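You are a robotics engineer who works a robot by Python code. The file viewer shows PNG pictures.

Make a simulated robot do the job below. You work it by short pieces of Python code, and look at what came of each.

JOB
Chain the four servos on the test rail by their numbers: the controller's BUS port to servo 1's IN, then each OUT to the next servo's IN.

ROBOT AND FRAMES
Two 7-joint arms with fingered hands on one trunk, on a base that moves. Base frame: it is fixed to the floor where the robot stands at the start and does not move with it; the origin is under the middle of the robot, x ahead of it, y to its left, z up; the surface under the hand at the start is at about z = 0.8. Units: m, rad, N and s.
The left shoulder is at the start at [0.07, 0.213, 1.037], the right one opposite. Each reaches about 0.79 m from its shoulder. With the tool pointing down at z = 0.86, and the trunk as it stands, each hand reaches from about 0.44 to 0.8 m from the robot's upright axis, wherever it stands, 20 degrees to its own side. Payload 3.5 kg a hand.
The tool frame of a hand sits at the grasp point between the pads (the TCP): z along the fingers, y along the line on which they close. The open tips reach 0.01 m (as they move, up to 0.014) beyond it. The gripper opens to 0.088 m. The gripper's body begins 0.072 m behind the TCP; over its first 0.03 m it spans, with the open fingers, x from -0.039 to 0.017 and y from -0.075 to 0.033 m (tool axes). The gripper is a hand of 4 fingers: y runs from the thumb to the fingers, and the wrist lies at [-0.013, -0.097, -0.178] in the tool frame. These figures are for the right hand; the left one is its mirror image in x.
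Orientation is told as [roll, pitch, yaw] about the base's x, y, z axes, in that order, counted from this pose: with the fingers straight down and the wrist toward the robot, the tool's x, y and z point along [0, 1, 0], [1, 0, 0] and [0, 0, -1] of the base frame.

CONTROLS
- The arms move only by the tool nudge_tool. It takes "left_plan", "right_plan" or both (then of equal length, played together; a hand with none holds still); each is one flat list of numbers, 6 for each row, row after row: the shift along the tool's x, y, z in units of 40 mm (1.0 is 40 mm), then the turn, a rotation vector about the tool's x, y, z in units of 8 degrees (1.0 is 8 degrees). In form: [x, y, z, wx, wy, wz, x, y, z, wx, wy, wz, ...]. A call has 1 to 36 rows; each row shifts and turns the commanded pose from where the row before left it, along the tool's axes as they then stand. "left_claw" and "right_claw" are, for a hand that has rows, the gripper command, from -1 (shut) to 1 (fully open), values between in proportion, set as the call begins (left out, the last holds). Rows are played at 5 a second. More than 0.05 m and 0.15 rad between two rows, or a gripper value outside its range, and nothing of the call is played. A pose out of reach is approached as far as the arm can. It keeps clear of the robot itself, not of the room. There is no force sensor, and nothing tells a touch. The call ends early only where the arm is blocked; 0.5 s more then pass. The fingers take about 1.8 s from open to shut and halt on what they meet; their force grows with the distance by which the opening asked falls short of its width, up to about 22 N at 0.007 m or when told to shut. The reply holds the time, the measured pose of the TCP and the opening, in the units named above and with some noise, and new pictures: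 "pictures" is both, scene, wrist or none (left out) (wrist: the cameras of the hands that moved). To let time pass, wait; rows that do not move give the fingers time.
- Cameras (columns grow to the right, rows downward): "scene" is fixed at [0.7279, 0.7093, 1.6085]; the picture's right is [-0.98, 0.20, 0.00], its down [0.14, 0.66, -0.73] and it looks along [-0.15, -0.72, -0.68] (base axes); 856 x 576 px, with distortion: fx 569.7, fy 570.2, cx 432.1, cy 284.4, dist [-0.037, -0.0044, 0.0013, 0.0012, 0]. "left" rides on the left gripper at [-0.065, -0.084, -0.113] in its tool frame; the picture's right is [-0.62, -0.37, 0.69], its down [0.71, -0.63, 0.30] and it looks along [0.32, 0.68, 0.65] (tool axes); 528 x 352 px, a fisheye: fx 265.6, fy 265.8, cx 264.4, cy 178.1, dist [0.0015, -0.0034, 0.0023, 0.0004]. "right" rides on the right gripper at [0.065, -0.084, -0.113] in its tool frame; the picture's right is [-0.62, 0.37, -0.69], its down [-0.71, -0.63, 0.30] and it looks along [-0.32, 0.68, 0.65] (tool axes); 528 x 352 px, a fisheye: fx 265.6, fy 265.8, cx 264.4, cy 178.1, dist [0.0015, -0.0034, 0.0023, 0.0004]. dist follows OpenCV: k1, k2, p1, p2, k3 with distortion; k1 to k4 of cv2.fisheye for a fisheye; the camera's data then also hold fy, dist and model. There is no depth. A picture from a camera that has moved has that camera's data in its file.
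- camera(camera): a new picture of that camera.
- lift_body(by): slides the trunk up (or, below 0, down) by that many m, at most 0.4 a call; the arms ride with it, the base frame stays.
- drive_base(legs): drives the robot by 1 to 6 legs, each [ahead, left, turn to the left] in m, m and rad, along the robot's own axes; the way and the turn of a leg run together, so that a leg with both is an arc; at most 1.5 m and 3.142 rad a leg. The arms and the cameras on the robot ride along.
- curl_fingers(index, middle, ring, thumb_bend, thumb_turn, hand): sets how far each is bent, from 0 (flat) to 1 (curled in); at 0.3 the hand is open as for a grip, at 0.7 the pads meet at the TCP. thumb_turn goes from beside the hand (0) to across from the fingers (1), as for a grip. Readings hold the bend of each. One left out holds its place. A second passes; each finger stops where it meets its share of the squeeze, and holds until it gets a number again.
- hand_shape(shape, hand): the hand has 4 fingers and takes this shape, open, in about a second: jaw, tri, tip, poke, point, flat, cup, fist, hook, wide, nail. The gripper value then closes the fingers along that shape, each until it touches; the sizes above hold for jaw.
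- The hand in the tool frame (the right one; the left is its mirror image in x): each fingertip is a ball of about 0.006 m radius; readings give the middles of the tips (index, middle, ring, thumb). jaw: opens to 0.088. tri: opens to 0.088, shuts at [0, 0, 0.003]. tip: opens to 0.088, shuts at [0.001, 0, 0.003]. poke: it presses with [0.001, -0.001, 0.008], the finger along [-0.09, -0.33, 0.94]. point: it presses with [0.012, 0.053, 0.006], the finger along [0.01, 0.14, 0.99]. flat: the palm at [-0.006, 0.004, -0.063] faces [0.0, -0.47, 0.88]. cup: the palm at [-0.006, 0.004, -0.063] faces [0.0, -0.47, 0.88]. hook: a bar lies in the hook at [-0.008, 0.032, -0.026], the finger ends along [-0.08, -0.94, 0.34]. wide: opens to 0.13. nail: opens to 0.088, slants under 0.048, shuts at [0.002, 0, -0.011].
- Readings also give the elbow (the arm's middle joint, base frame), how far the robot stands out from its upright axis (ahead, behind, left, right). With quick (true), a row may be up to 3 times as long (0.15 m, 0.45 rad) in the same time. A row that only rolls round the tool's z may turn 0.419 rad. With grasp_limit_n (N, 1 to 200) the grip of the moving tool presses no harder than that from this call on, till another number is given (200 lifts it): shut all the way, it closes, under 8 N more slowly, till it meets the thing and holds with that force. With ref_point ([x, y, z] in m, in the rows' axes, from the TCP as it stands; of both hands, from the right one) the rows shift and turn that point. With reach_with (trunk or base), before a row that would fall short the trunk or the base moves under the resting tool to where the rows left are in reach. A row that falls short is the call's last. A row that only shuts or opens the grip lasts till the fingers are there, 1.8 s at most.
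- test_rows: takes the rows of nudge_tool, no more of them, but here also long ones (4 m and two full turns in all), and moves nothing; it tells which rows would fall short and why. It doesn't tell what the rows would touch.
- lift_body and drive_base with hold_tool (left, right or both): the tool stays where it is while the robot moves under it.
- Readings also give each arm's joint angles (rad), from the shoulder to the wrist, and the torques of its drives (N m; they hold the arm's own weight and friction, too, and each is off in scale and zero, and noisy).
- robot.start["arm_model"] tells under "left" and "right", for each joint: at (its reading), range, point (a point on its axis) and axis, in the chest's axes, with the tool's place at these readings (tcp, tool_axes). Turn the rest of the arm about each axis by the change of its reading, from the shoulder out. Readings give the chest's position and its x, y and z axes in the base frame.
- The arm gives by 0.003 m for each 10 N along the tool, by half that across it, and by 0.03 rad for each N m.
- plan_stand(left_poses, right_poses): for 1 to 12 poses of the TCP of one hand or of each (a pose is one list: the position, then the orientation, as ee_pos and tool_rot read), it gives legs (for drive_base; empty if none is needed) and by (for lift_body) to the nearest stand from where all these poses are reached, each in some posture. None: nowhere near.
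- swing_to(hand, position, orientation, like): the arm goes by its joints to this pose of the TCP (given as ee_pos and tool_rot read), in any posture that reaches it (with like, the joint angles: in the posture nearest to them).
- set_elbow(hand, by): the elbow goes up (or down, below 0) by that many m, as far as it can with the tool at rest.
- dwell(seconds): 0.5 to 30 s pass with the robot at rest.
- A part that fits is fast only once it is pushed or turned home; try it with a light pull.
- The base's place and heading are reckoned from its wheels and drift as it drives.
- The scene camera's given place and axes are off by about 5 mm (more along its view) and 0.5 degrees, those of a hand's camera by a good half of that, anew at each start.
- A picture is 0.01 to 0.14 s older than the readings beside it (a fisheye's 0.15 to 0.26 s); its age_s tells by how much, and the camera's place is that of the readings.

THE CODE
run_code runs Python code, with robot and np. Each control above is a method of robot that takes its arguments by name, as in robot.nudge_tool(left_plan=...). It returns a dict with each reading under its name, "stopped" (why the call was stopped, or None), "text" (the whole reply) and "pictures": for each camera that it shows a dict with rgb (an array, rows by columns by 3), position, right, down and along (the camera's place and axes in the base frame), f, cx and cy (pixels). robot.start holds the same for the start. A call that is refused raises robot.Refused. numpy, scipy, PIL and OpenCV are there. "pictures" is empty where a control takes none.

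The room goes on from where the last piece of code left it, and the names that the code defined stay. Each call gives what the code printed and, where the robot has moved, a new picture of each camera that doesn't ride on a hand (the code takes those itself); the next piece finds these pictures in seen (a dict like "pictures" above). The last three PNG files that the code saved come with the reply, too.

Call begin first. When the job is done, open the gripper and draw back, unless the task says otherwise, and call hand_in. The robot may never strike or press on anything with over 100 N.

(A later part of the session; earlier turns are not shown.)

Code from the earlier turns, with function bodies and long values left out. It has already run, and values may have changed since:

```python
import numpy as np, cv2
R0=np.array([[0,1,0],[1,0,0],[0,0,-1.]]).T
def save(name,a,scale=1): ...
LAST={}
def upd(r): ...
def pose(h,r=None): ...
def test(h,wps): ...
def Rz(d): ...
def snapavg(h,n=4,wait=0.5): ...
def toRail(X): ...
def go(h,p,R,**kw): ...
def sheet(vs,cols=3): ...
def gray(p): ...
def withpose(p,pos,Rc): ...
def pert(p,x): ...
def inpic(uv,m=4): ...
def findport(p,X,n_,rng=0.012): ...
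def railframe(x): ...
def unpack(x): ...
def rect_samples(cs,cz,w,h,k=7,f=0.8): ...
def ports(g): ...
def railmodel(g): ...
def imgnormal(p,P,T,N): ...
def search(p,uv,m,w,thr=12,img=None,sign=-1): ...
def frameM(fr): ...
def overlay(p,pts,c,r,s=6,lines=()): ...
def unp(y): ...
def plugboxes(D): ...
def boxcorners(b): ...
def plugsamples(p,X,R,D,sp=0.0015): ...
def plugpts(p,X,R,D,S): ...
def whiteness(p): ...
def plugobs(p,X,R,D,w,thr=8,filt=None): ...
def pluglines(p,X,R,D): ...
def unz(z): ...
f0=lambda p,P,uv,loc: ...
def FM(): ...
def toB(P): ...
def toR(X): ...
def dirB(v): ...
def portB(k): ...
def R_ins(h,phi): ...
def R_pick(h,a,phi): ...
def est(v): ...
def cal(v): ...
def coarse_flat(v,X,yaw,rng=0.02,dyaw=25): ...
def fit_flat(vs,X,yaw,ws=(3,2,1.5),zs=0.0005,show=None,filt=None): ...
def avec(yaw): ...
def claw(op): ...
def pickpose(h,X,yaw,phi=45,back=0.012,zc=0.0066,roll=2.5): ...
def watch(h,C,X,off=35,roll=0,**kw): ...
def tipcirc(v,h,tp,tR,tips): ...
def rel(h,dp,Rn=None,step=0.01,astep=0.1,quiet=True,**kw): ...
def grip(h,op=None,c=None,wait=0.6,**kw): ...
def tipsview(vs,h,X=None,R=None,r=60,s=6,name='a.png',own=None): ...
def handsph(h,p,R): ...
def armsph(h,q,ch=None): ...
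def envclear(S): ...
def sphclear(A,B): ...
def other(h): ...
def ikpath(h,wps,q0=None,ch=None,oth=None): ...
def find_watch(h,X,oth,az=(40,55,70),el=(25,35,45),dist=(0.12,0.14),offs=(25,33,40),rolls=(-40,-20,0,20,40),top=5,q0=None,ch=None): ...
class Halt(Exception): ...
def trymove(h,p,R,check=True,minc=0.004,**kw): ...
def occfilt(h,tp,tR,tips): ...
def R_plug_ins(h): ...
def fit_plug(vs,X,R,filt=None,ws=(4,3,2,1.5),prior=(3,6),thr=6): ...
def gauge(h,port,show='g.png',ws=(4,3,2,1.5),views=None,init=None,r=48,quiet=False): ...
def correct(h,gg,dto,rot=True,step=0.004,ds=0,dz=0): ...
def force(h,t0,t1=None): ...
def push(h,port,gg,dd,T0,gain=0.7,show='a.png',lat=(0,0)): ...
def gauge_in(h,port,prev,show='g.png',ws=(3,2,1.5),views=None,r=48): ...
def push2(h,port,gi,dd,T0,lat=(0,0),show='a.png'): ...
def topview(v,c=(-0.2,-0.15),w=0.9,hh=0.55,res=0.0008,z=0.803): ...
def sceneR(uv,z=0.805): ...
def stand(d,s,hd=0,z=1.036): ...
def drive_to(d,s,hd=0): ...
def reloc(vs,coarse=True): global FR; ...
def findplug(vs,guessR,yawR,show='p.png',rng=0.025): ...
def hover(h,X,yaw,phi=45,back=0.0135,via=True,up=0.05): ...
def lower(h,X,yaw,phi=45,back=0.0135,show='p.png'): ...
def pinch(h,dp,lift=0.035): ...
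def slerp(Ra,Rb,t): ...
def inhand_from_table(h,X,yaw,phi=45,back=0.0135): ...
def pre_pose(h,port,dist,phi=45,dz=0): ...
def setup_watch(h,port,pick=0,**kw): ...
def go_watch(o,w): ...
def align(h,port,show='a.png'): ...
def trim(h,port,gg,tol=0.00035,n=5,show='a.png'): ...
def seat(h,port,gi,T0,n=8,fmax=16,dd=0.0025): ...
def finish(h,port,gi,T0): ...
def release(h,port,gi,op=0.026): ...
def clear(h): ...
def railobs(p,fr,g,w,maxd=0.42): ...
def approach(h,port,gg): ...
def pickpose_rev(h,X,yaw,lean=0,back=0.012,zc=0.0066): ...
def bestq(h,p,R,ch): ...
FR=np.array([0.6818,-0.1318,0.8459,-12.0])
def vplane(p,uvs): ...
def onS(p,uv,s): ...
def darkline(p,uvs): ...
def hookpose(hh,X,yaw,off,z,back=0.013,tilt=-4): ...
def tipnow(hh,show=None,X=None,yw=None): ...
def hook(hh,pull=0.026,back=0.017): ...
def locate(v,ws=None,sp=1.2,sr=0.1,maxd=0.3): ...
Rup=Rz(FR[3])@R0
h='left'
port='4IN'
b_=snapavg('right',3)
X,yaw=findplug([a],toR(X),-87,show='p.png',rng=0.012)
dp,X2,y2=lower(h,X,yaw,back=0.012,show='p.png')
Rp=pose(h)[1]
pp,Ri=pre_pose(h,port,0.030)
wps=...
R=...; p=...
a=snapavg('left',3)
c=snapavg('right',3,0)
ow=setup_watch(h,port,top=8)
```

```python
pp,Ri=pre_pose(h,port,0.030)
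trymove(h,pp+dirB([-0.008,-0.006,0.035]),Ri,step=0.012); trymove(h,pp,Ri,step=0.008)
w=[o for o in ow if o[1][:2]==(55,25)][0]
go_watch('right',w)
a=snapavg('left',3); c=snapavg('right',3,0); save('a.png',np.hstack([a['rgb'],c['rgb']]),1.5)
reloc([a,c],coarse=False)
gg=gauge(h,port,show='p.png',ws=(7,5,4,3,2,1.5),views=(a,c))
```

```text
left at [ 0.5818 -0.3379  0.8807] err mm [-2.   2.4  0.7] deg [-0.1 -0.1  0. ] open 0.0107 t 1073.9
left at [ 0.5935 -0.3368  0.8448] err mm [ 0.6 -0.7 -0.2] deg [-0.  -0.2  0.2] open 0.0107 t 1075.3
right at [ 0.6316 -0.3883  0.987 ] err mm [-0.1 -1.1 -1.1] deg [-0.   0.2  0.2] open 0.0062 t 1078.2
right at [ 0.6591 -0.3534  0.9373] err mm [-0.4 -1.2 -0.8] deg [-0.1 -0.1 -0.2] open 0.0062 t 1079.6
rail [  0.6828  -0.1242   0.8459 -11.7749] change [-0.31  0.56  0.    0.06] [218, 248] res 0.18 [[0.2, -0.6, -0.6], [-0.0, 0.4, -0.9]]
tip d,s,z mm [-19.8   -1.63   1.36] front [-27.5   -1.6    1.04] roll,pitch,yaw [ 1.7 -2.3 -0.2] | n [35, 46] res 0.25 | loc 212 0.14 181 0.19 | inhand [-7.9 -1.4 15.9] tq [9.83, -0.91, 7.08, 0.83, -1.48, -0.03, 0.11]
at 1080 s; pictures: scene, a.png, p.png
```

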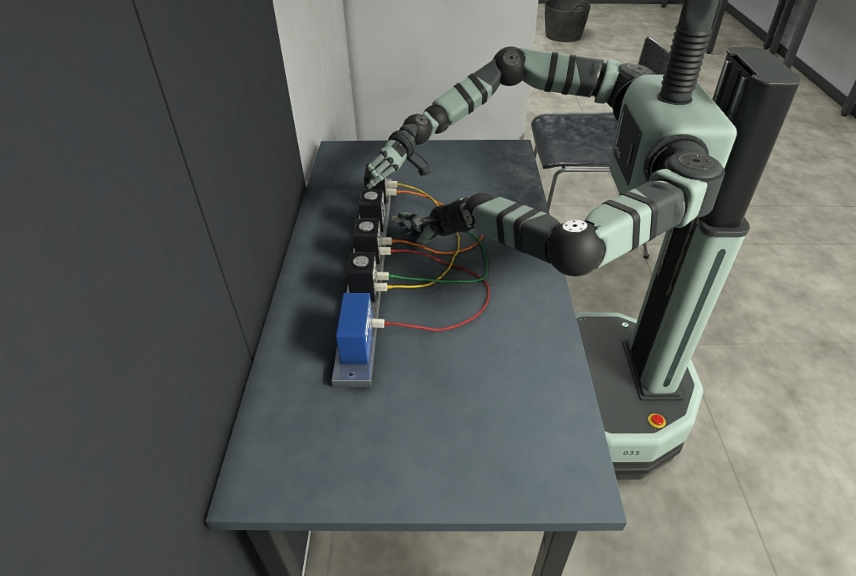

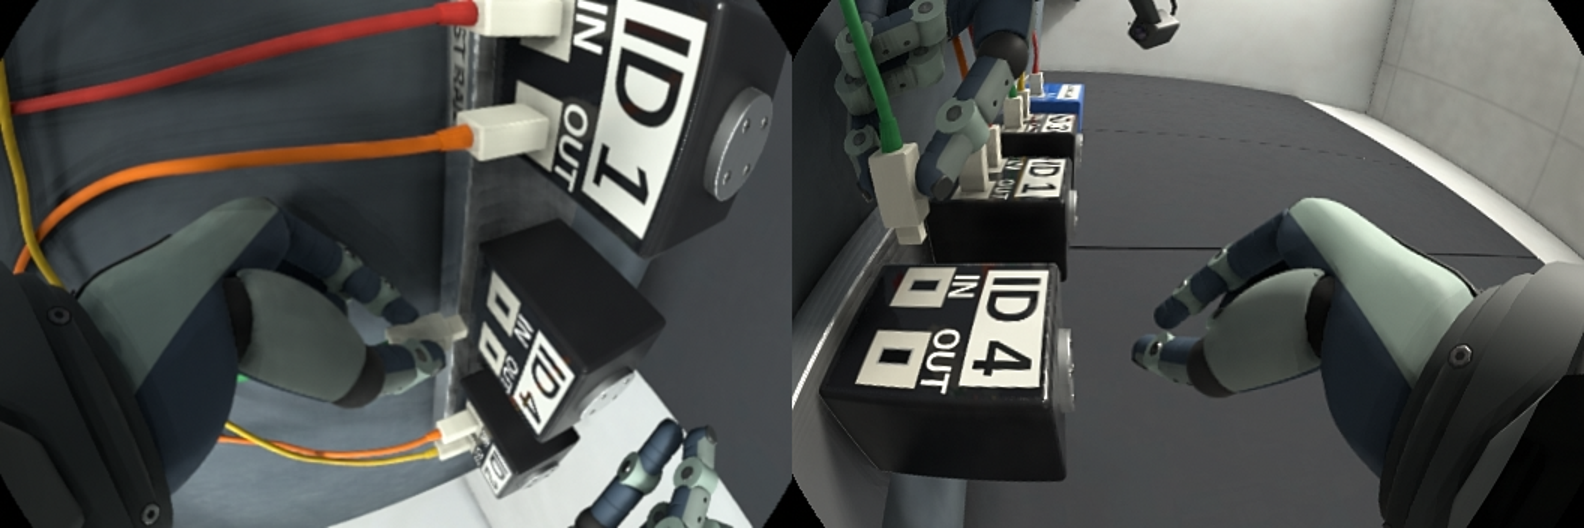

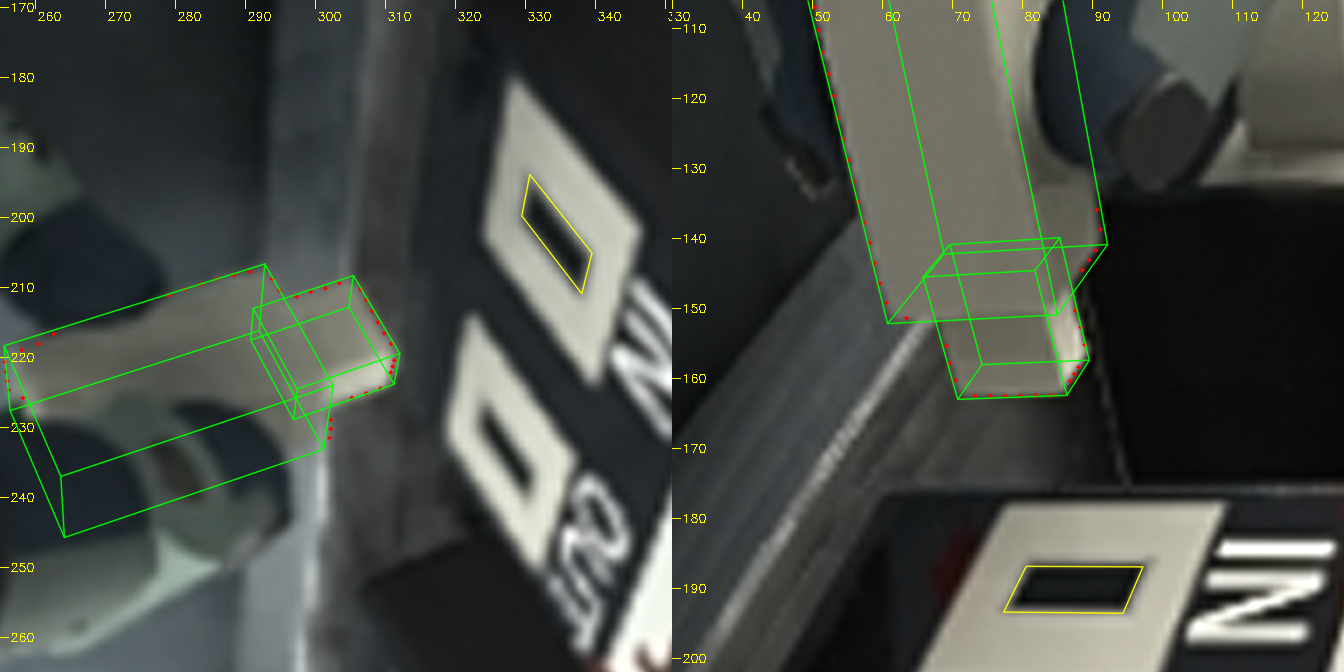

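```python
gg=gauge(h,port,show=None,ws=(3,2,1.5))
gg,gi,T0=approach(h,port,gg)
print(gi is None)
```

```text
tip d,s,z mm [-19.78  -1.69   1.35] front [-27.48  -1.67   1.03] roll,pitch,yaw [ 1.5 -2.4 -0.1] | n [36, 46] res 0.22 | loc 211 0.14 181 0.19 | inhand [-7.6 -1.5 15.8] tq [9.85, -0.69, 7.04, 0.86, -1.49, -0.02, 0.11]
tip d,s,z mm [-11.97  -0.39   0.09] front [-19.67  -0.33   0.14] roll,pitch,yaw [-0.5  0.3 -0.4] | n [35, 48] res 0.25 | loc 217 0.16 176 0.18 | inhand [-7.8 -1.2 15.8] tq [10.08, -0.86, 7.04, 0.79, -1.5, -0.03, 0.11]
tip d,s,z mm [-5.62 -0.77 -0.63] front [-13.32  -0.83  -0.5 ] roll,pitch,yaw [-1.1  1.   0.5] | n [28, 44] res 0.22 | loc 212 0.16 169 0.19 | inhand [-7.9 -1.2 15.8] tq [10.05, -0.51, 7.12, 0.75, -1.48, -0.04, 0.11]
tip d,s,z mm [-2.64  0.63  0.06] front [-10.34   0.62   0.14] roll,pitch,yaw [-1.3  0.6  0.1] | n [26, 44] res 0.15 | loc 198 0.16 172 0.19 | inhand [-8.1 -1.1 15.9] tq [10.08, -0.7, 7.07, 0.81, -1.48, -0.03, 0.1]
tip d,s,z mm [-2.69  0.64  0.05] front [-10.39   0.62   0.12] roll,pitch,yaw [-2.   0.5  0.1] | n [24, 44] res 0.14 | loc 198 0.15 172 0.19 | inhand [-8.1 -1.1 15.8] tq [10.22, -0.49, 7.06, 0.71, -1.5, -0.03, 0.1]
tip d,s,z mm [-2.58 -0.07  0.2 ] front [-10.28  -0.09   0.27] roll,pitch,yaw [-1.5  0.5  0.1] | n [24, 45] res 0.15 | loc 195 0.17 170 0.20 | inhand [-7.8 -1.1 15.7] tq [10.19, -0.72, 7.05, 0.73, -1.51, -0.04, 0.11]
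gap mm 6.40 s,z [0.08 0.09] roll,pitch,yaw [ 0.4 -2.8  2. ] | n 30 score 29 | loc 157 0.19 | inhand [-8.9 -1.2 13.1] tq [10.9, -0.44, 7.56, -0.56, -2.01, 0.35, 0.16]
   force [ 3.8 -1.   0.1] tips [-0.0016, 0.0098, 0.0029] [0.0014, -0.01, 0.0023]
False
at 1089 s; pictures: scene, p.png, a.png, b.png
```

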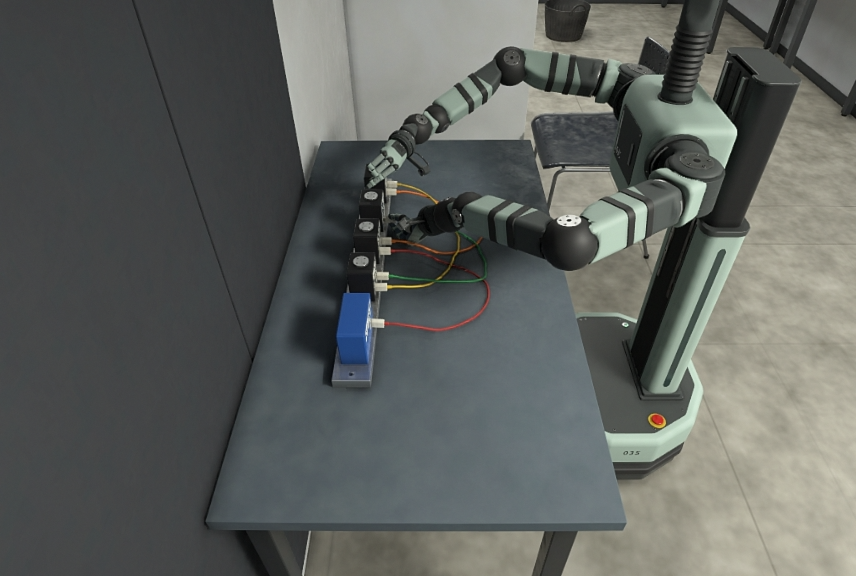

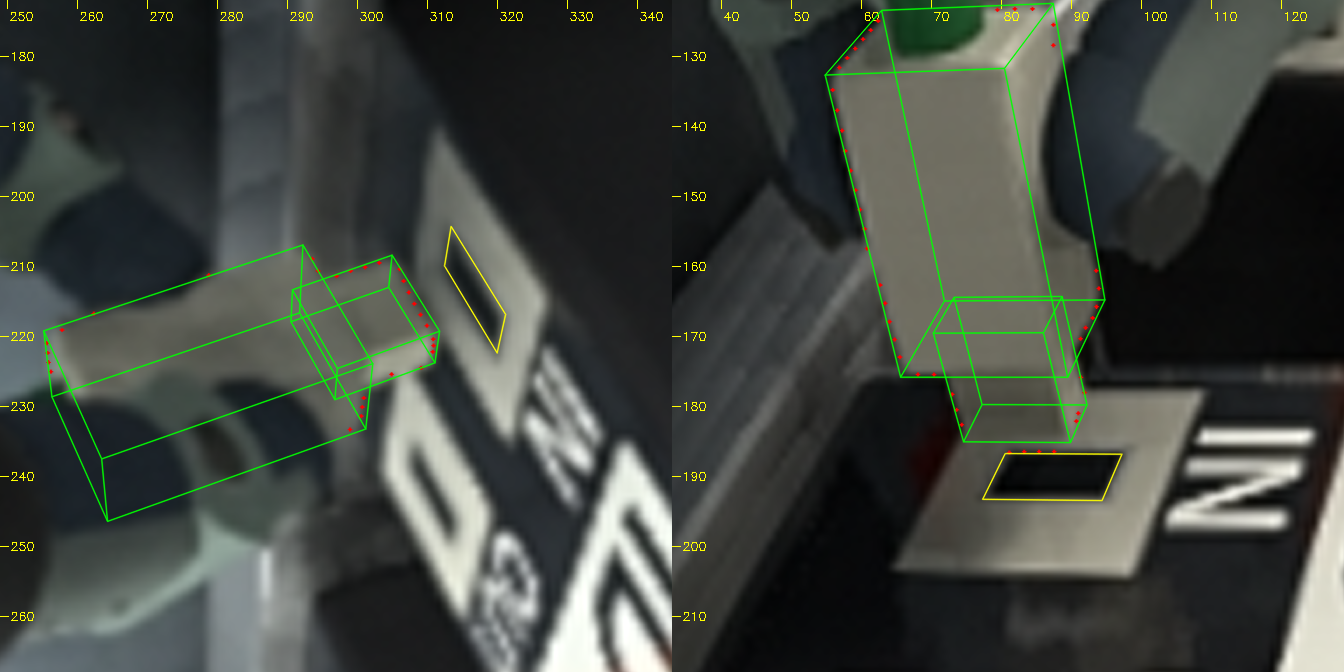

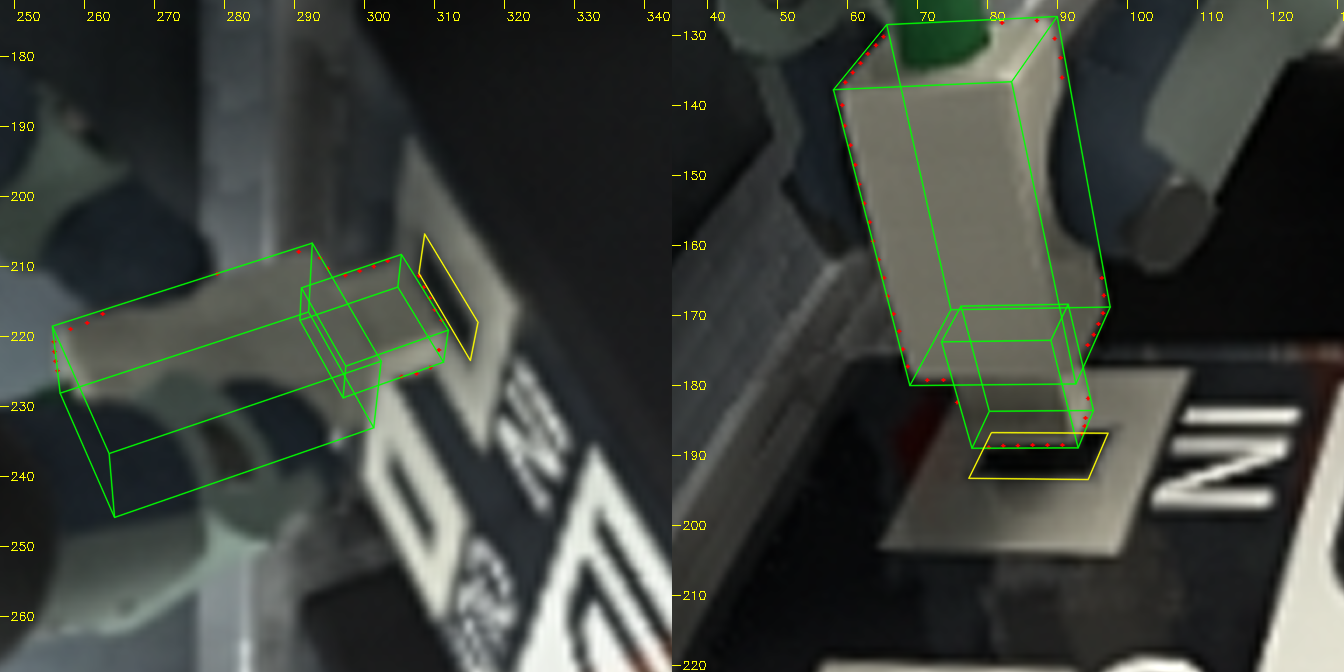

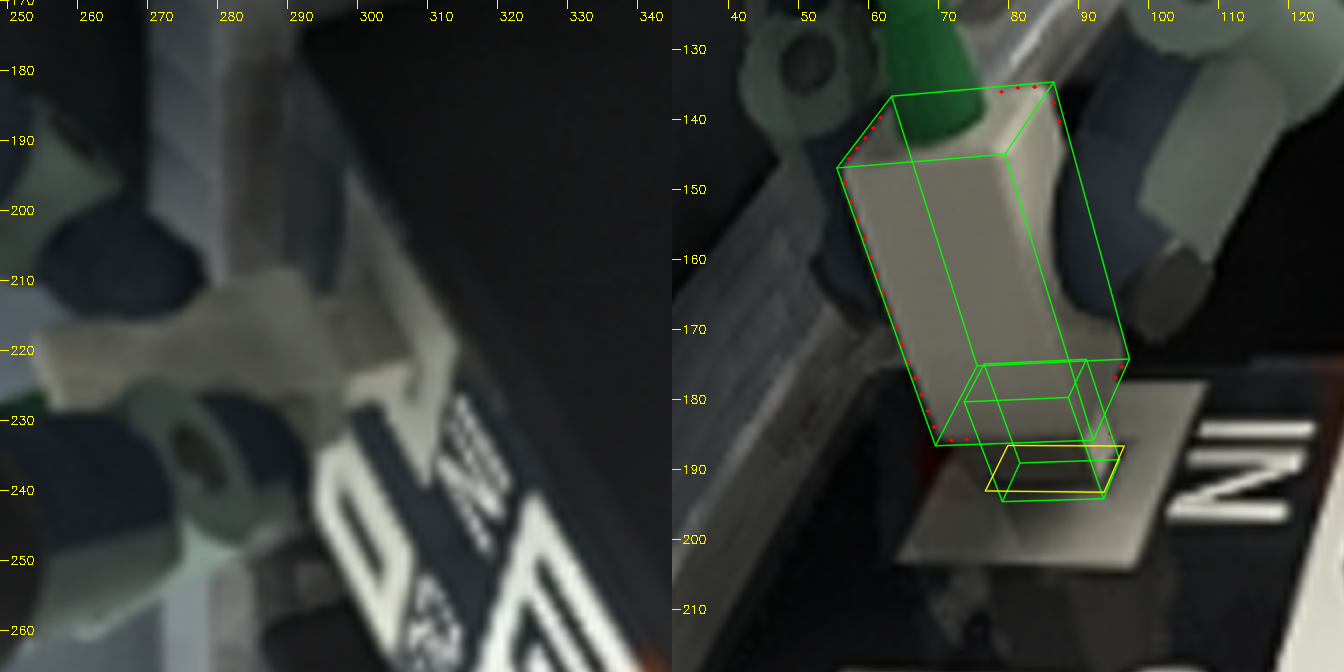

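```python
gi=seat(h,port,gi,T0)
```

```text
gap mm 5.40 s,z [0.1  0.13] roll,pitch,yaw [-0.4 -1.7 -0.1] | n 31 score 29 | loc 150 0.22 | inhand [-6.9 -1.6 13.7] tq [11.37, -0.09, 7.96, -1.48, -2.39, 0.62, 0.2]
   force [ 6.2 -1.4  0.5] tips [-0.0016, 0.0098, 0.0029] [0.0006, -0.0105, 0.002]
gap mm 4.74 s,z [0.07 0.08] roll,pitch,yaw [ 0.9 -4.2  0.1] | n 28 score 27 | loc 149 0.19 | inhand [-5.5 -0.7 13.8] tq [11.93, -0.3, 8.55, -1.54, -2.81, 0.68, 0.18]
   force [ 7.4 -2.3  1.3] tips [-0.0016, 0.0098, 0.0029] [0.0025, -0.01, 0.0023]
gap mm 4.68 s,z [0.05 0.05] roll,pitch,yaw [ 0.7 -5.5  2.1] | n 29 score 25 | loc 148 0.20 | inhand [-6.  -0.5 12.8] tq [12.34, -0.49, 9.13, -2.31, -3.36, 0.95, 0.18]
   force [11.  -4.   1.3] tips [-0.0016, 0.0098, 0.0029] [0.0027, -0.0091, 0.0003]
gap mm 4.56 s,z [0.06 0.05] roll,pitch,yaw [ 0.6 -6.7  2. ] | n 29 score 22 | loc 145 0.19 | inhand [-2.7 -0.7 11.9] tq [12.49, 0.18, 9.14, -3.41, -3.44, 1.27, 0.22]
   force [12.7 -3.4  1.2] tips [0.0003, 0.0117, 0.0029] [0.0055, -0.0084, 0.0005]
gap mm 4.60 s,z [0.04 0.03] roll,pitch,yaw [ 0.7 -6.7  2.3] | n 28 score 22 | loc 139 0.17 | inhand [-2.3 -1.2 11.6] tq [13.08, 0.32, 9.49, -3.67, -3.77, 1.39, 0.21]
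   force [13.7 -3.6  2. ] tips [0.0003, 0.0117, 0.0029] [0.0064, -0.0078, 0.0013]
gap mm 4.63 s,z [0.05 0.04] roll,pitch,yaw [ 1.7 -6.6  2.6] | n 31 score 24 | loc 140 0.22 | inhand [-1.1 -0.7 11.3] tq [13.35, 0.67, 9.64, -4.75, -3.94, 1.75, 0.3]
   force [16.4 -3.7  1.6] tips [0.0003, 0.0117, 0.0029] [0.0064, -0.0078, 0.0013]
HALT
at 1098 s; pictures: scene, a.png
```

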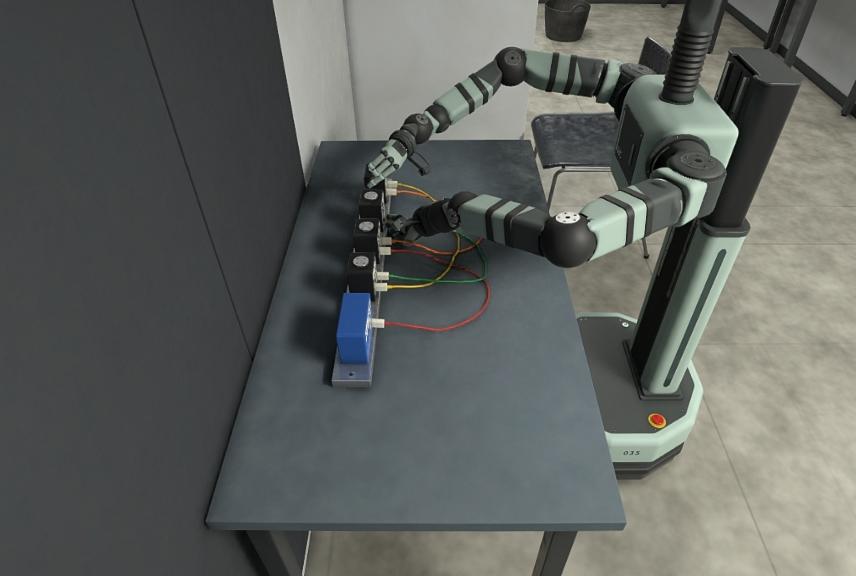

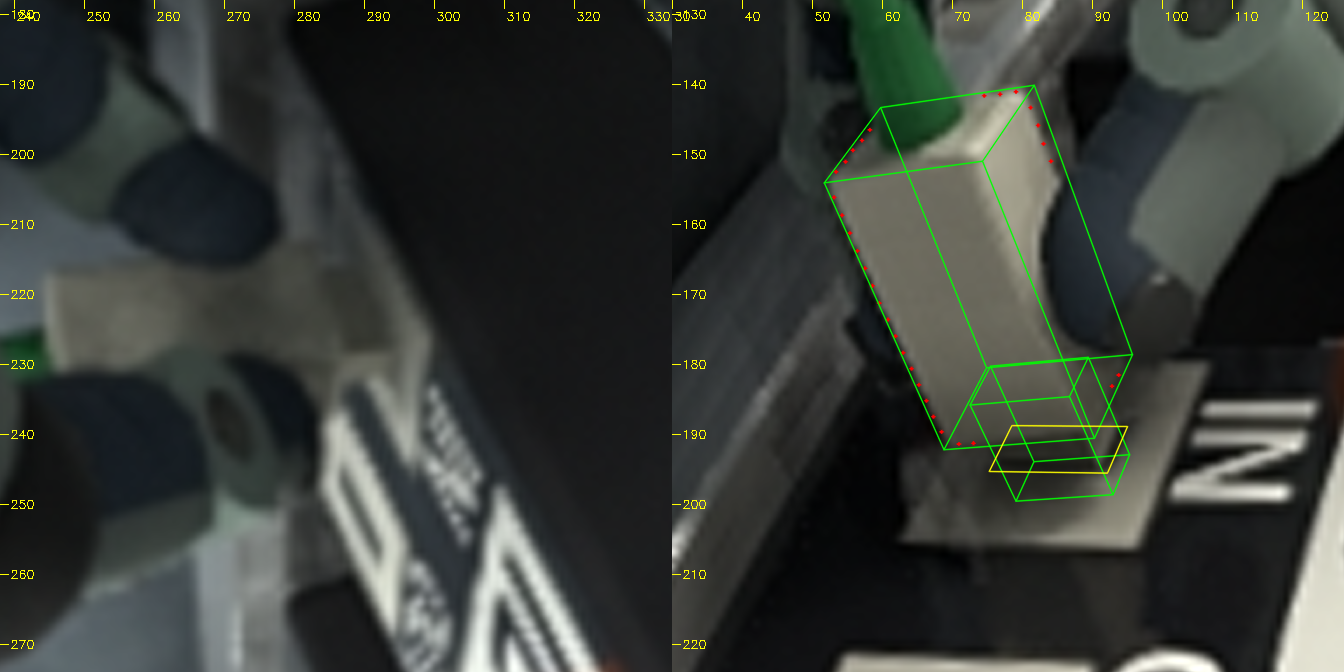

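```python
for dd in (-0.004,-0.004,-0.003):
    gi=push2(h,port,gi,dd,T0,lat=(0.0003,0),show='a.png')
    if force(h,T0)[0]<4: break
```

```text
gap mm 4.55 s,z [0.05 0.03] roll,pitch,yaw [ 1.3 -5.6  2. ] | n 30 score 23 | loc 140 0.20 | inhand [-1.6 -0.1 10.7] tq [12.85, 0.15, 9.32, -2.57, -3.26, 0.91, 0.2]
   force [ 8.8 -2.   2.7] tips [-0.0011, 0.0104, 0.0036] [0.0053, -0.0082, 0.0008]
gap mm 4.32 s,z [0.07 0.06] roll,pitch,yaw [ 1.  -6.6  0.8] | n 29 score 23 | loc 141 0.21 | inhand [-2.8  0.3 11.6] tq [12.34, 0.18, 9.12, -1.07, -3.03, 0.56, 0.08]
   force [ 5.1 -1.2  3.6] tips [-0.0017, 0.0121, 0.0037] [0.0053, -0.0082, 0.0008]
gap mm 4.30 s,z [0.11 0.14] roll,pitch,yaw [-0.2 -1.5 -1.5] | n 29 score 28 | loc 139 0.19 | inhand [-3.4  1.8 13.1] tq [12.7, 0.25, 9.29, 0.11, -2.87, 0.17, 0.03]
   force [0.5 0.4 5.4] tips [-0.0017, 0.0121, 0.0037] [0.0031, -0.0076, 0.0016]
at 1103 s; pictures: scene, a.png
```

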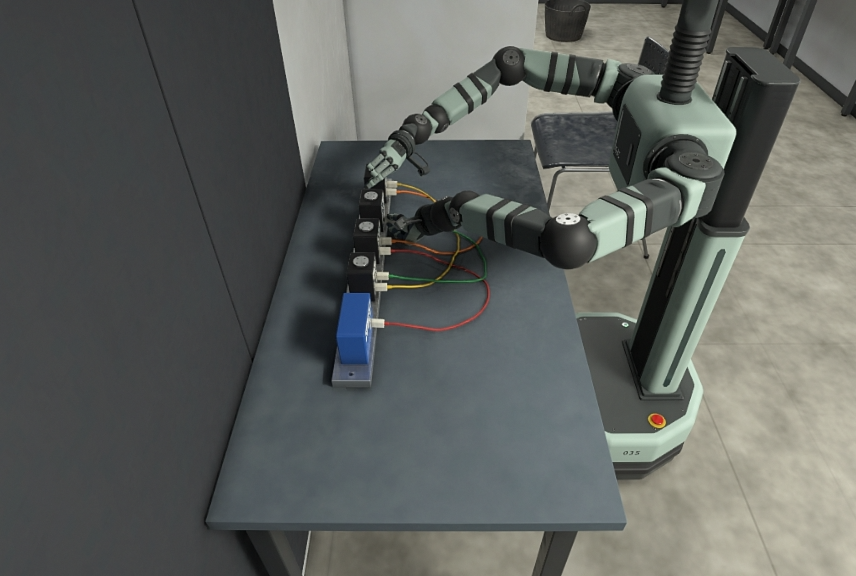

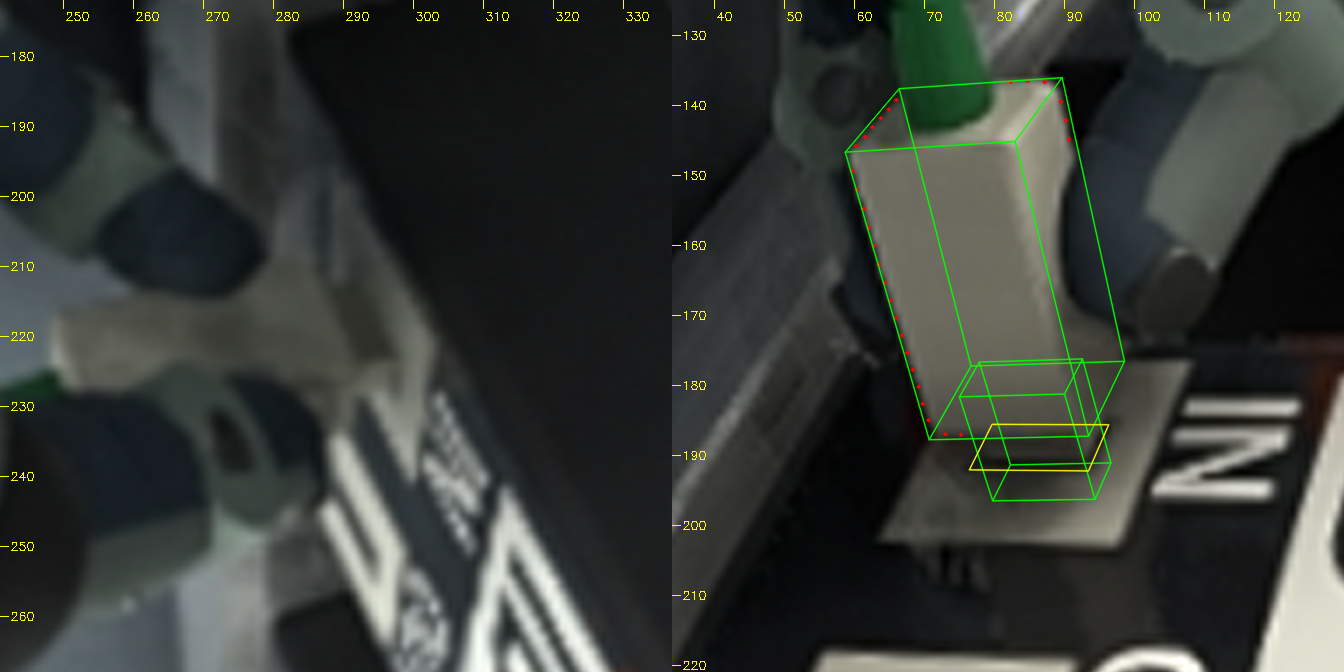

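```python
r=grip(h,c=-1,grasp_limit_n=6)
gi=push2(h,port,gi,0.0,T0,lat=(0,-0.0015),show='a.png')
def pinchoff(gi):
    t=np.array(LAST[h+'_fingertips']); M=FM()[1]
    for nm,i in (('index',0),('thumb',3)): print(nm,np.round((gi['tp']+gi['tR']@t[i]-gi['X'])@M*1e3,1),end=' ')
    print()
pinchoff(gi)
```

```text
gap mm 4.12 s,z [0.12 0.24] roll,pitch,yaw [-2.2  3.5 -3. ] | n 32 score 23 | loc 140 0.21 | inhand [-3.5  1.5 13.6] tq [10.78, -0.19, 7.38, -0.09, -1.7, 0.14, 0.14]
   force [0.7 0.6 0.7] tips [-0.0004, 0.0125, 0.0031] [0.0021, -0.0099, 0.0023]
index [-10.1   4.9 -10.7] thumb [-11.4   4.3  11.8]
at 1106 s; pictures: scene, a.png
```

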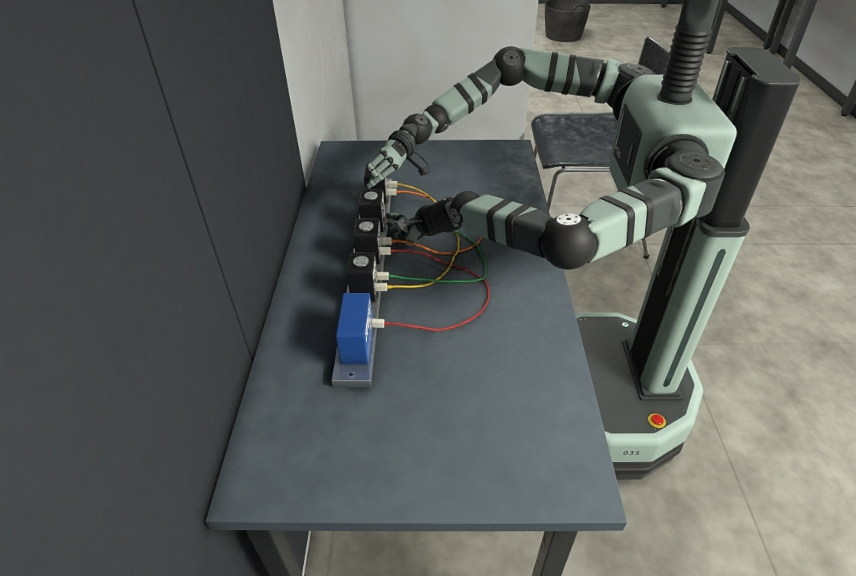

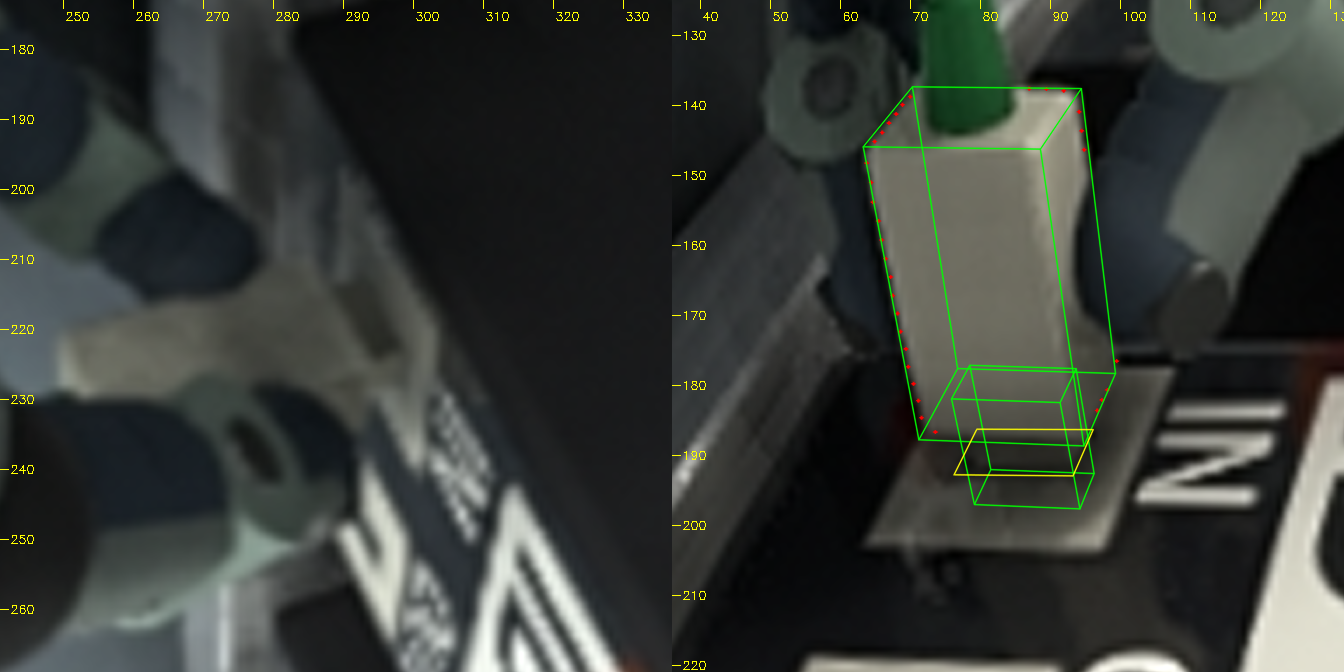

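```python
r=grip(h,0.018); print(r['left_opening'],r['left_fingertips'][0],r['left_fingertips'][3])
gi=push2(h,port,gi,-0.002,T0,lat=(-0.0037,-0.002),show='a.png'); pinchoff(gi)
```

```text
0.016 [0.0004, 0.0148, 0.0047] [0.0005, -0.0161, 0.0032]
gap mm 4.54 s,z [0.12 0.21] roll,pitch,yaw [-1.   0.2 -1.3] | n 39 score 34 | loc 142 0.17 | inhand [-8.4  0.5 12.6] tq [10.43, -0.99, 6.99, 0.72, -1.49, -0.08, 0.1]
   force [ 0.  -0.2 -0.2] tips [0.0004, 0.0148, 0.0047] [0.0005, -0.0161, 0.0032]
index [-12.4  -1.1 -13.8] thumb [-12.2   0.7  17.1]
at 1109 s; pictures: scene, a.png
```

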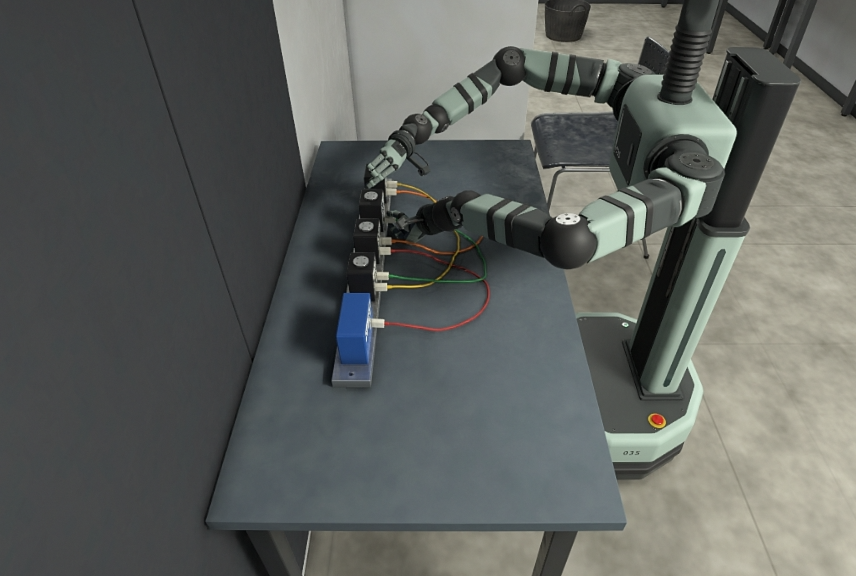

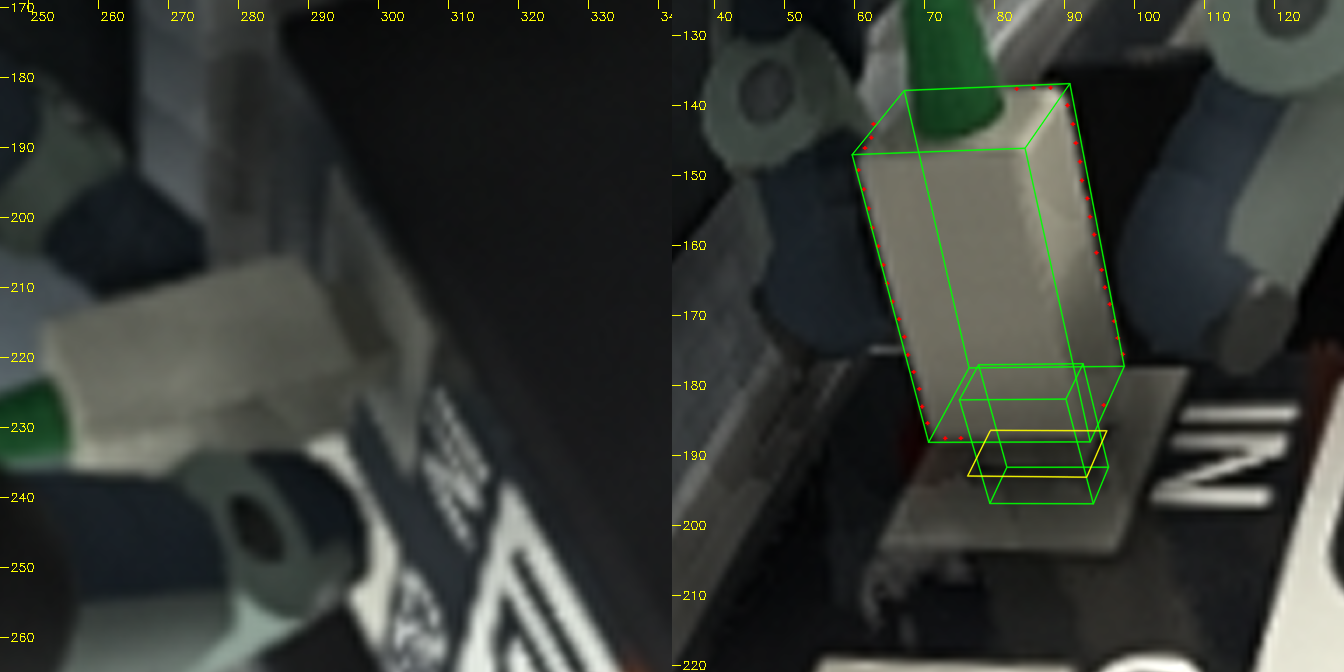

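```python
rel(h,[0,0,-0.0009],step=0.001)
r=grip(h,c=-1,grasp_limit_n=8); r=grip(h,c=-1,grasp_limit_n=200)
gi=push2(h,port,gi,0.002,T0,show='b.png'); pinchoff(gi)
gi=seat(h,port,gi,T0,n=5); pinchoff(gi)
```

```text
gap mm 4.36 s,z [0.11 0.15] roll,pitch,yaw [-1.4 -1.  -1.4] | n 30 score 29 | loc 144 0.21 | inhand [-6.3 -0.3 12.6] tq [11.54, -0.04, 8.08, -0.79, -2.33, 0.43, 0.14]
   force [ 3.8 -0.5  1.6] tips [-0.0009, 0.0089, 0.0038] [0.0014, -0.0111, 0.0011]
index [-10.5   2.1  -8.8] thumb [-13.1   3.   11.4] 
gap mm 4.34 s,z [0.07 0.07] roll,pitch,yaw [ 1.2 -5.4  1.2] | n 29 score 25 | loc 144 0.18 | inhand [-5.1 -1.7 12.2] tq [12.1, -0.41, 8.76, -1.6, -2.98, 0.67, 0.14]
   force [ 7.7 -2.7  1.7] tips [-0.0009, 0.0089, 0.0038] [0.0029, -0.0099, 0.0026]
gap mm 4.40 s,z [0.07 0.06] roll,pitch,yaw [ 0.9 -6.1  2. ] | n 29 score 24 | loc 141 0.21 | inhand [-4.9 -2.1 11.8] tq [12.62, -0.16, 9.23, -2.5, -3.4, 0.96, 0.17]
   force [10.4 -3.3  2. ] tips [-0.0009, 0.0089, 0.0038] [0.0032, -0.0101, 0.0018]
gap mm 4.34 s,z [0.06 0.05] roll,pitch,yaw [ 1.7 -6.6  2.6] | n 29 score 22 | loc 138 0.19 | inhand [-2.8 -1.8 11.3] tq [12.78, 0.05, 9.46, -3.29, -3.66, 1.23, 0.2]
   force [12.8 -3.8  1.9] tips [0.0005, 0.0099, 0.0042] [0.0051, -0.0083, 0.0017]
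gap mm 4.20 s,z [0.05 0.04] roll,pitch,yaw [ 1.5 -6.6  2.4] | n 29 score 22 | loc 137 0.20 | inhand [-3.2 -0.7 10.2] tq [13.95, 0.37, 10.38, -4.2, -4.4, 1.55, 0.24]
   force [15.6 -4.5  3.4] tips [0.0005, 0.0099, 0.0042] [0.0051, -0.0083, 0.0017]
gap mm 4.09 s,z [0.07 0.04] roll,pitch,yaw [ 2.2 -6.9  2.1] | n 30 score 22 | loc 141 0.20 | inhand [-2.8 -1.1  9.4] tq [14.29, 0.29, 10.58, -4.91, -4.55, 1.68, 0.26]
   force [17.1 -4.9  3.3] tips [0.0005, 0.0099, 0.0042] [0.0051, -0.0083, 0.0017]
HALT
index [ -6.6   1.2 -10.7] thumb [-10.6   0.1   7.8]
at 1121 s; pictures: scene, b.png, a.png
```

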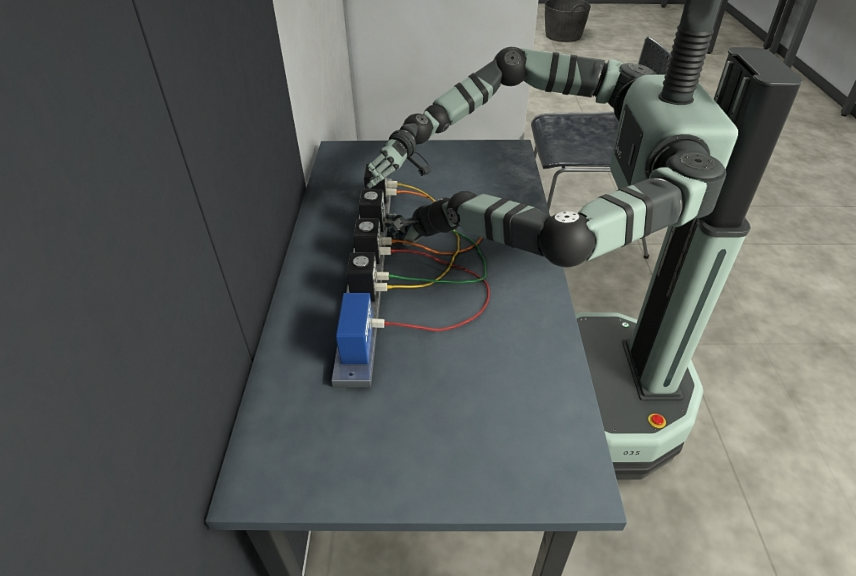

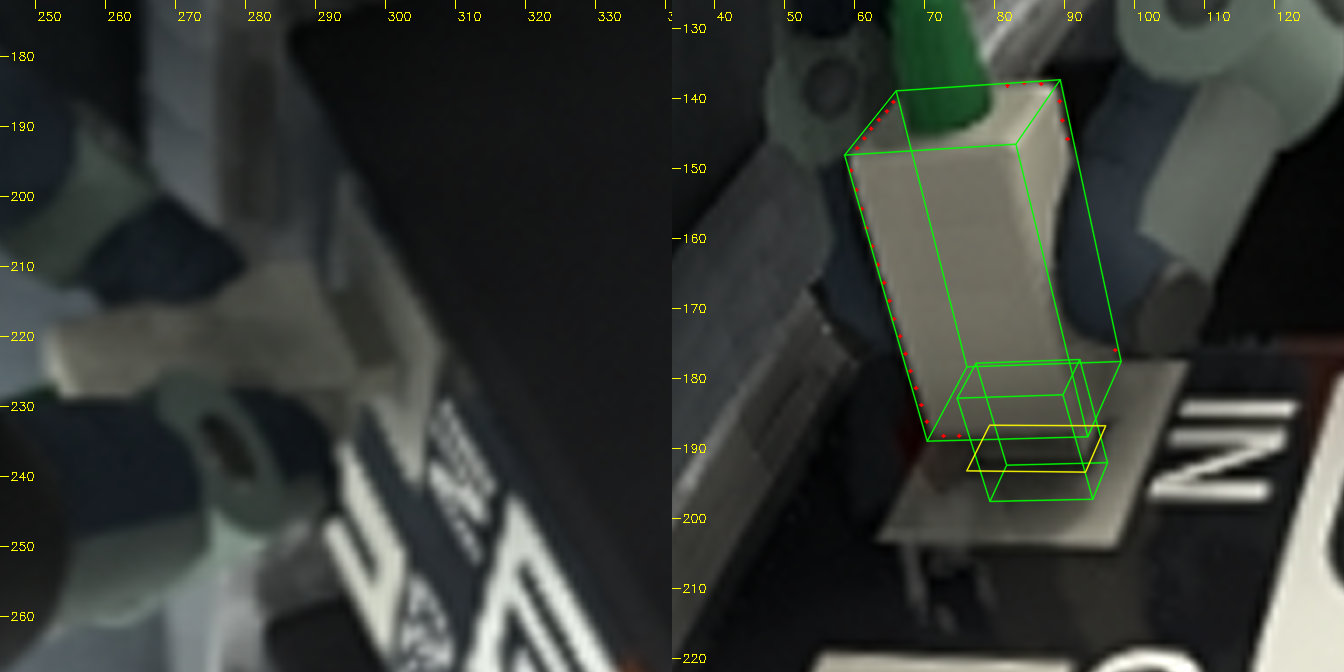

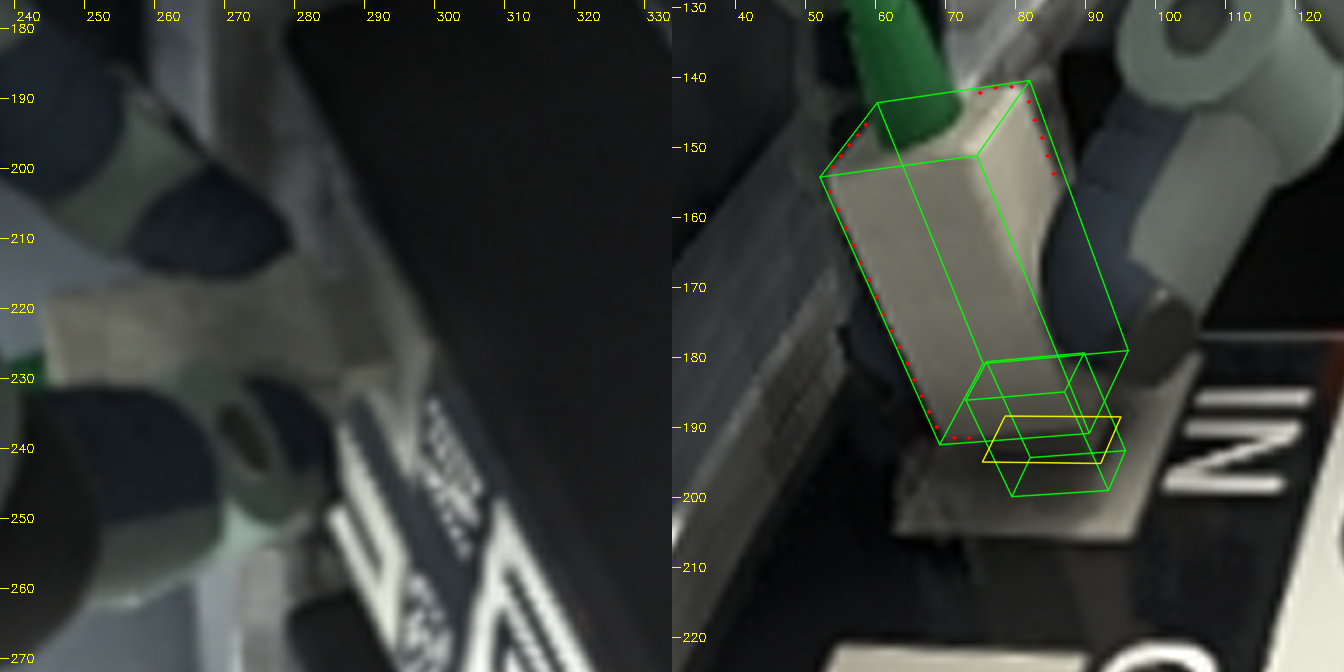

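```python
for i in range(4):
    f=force(h,T0); rv=gi['rv']
    lat=(float(np.clip(-f[1]*0.0004,-0.0015,0.0015)),float(np.clip(-rv[1]*0.0003,-0.001,0.0015)))
    gi=push2(h,port,gi,-0.0005 if i==0 else 0.0,T0,lat=lat,show='a.png')
    if gi['gap']<0.002: break
pinchoff(gi)
```

```text
gap mm 4.02 s,z [0.08 0.08] roll,pitch,yaw [ 1.2 -6.2  1.5] | n 29 score 23 | loc 137 0.20 | inhand [-2.6 -0.8 10.5] tq [14.61, 2.41, 10.69, -4.83, -4.44, 1.76, 0.29]
   force [13.3 -0.8  6. ] tips [0.0005, 0.0099, 0.0042] [0.0051, -0.0083, 0.0017]
gap mm 0.93 s,z [0.12 0.18] roll,pitch,yaw [-0.8 -1.7 -3.8] | n 29 score 23 | loc 127 0.20 | inhand [-2.2  0.4 11.8] tq [14.14, 1.38, 10.28, -2.86, -3.93, 1.16, 0.18]
   force [ 8.8 -0.7  5.9] tips [0.0002, 0.0108, 0.0039] [0.0043, -0.0086, 0.0023]
index [ -7.8   3.7 -10. ] thumb [-10.7   2.4   9.6]
at 1124 s; pictures: scene, a.png
```

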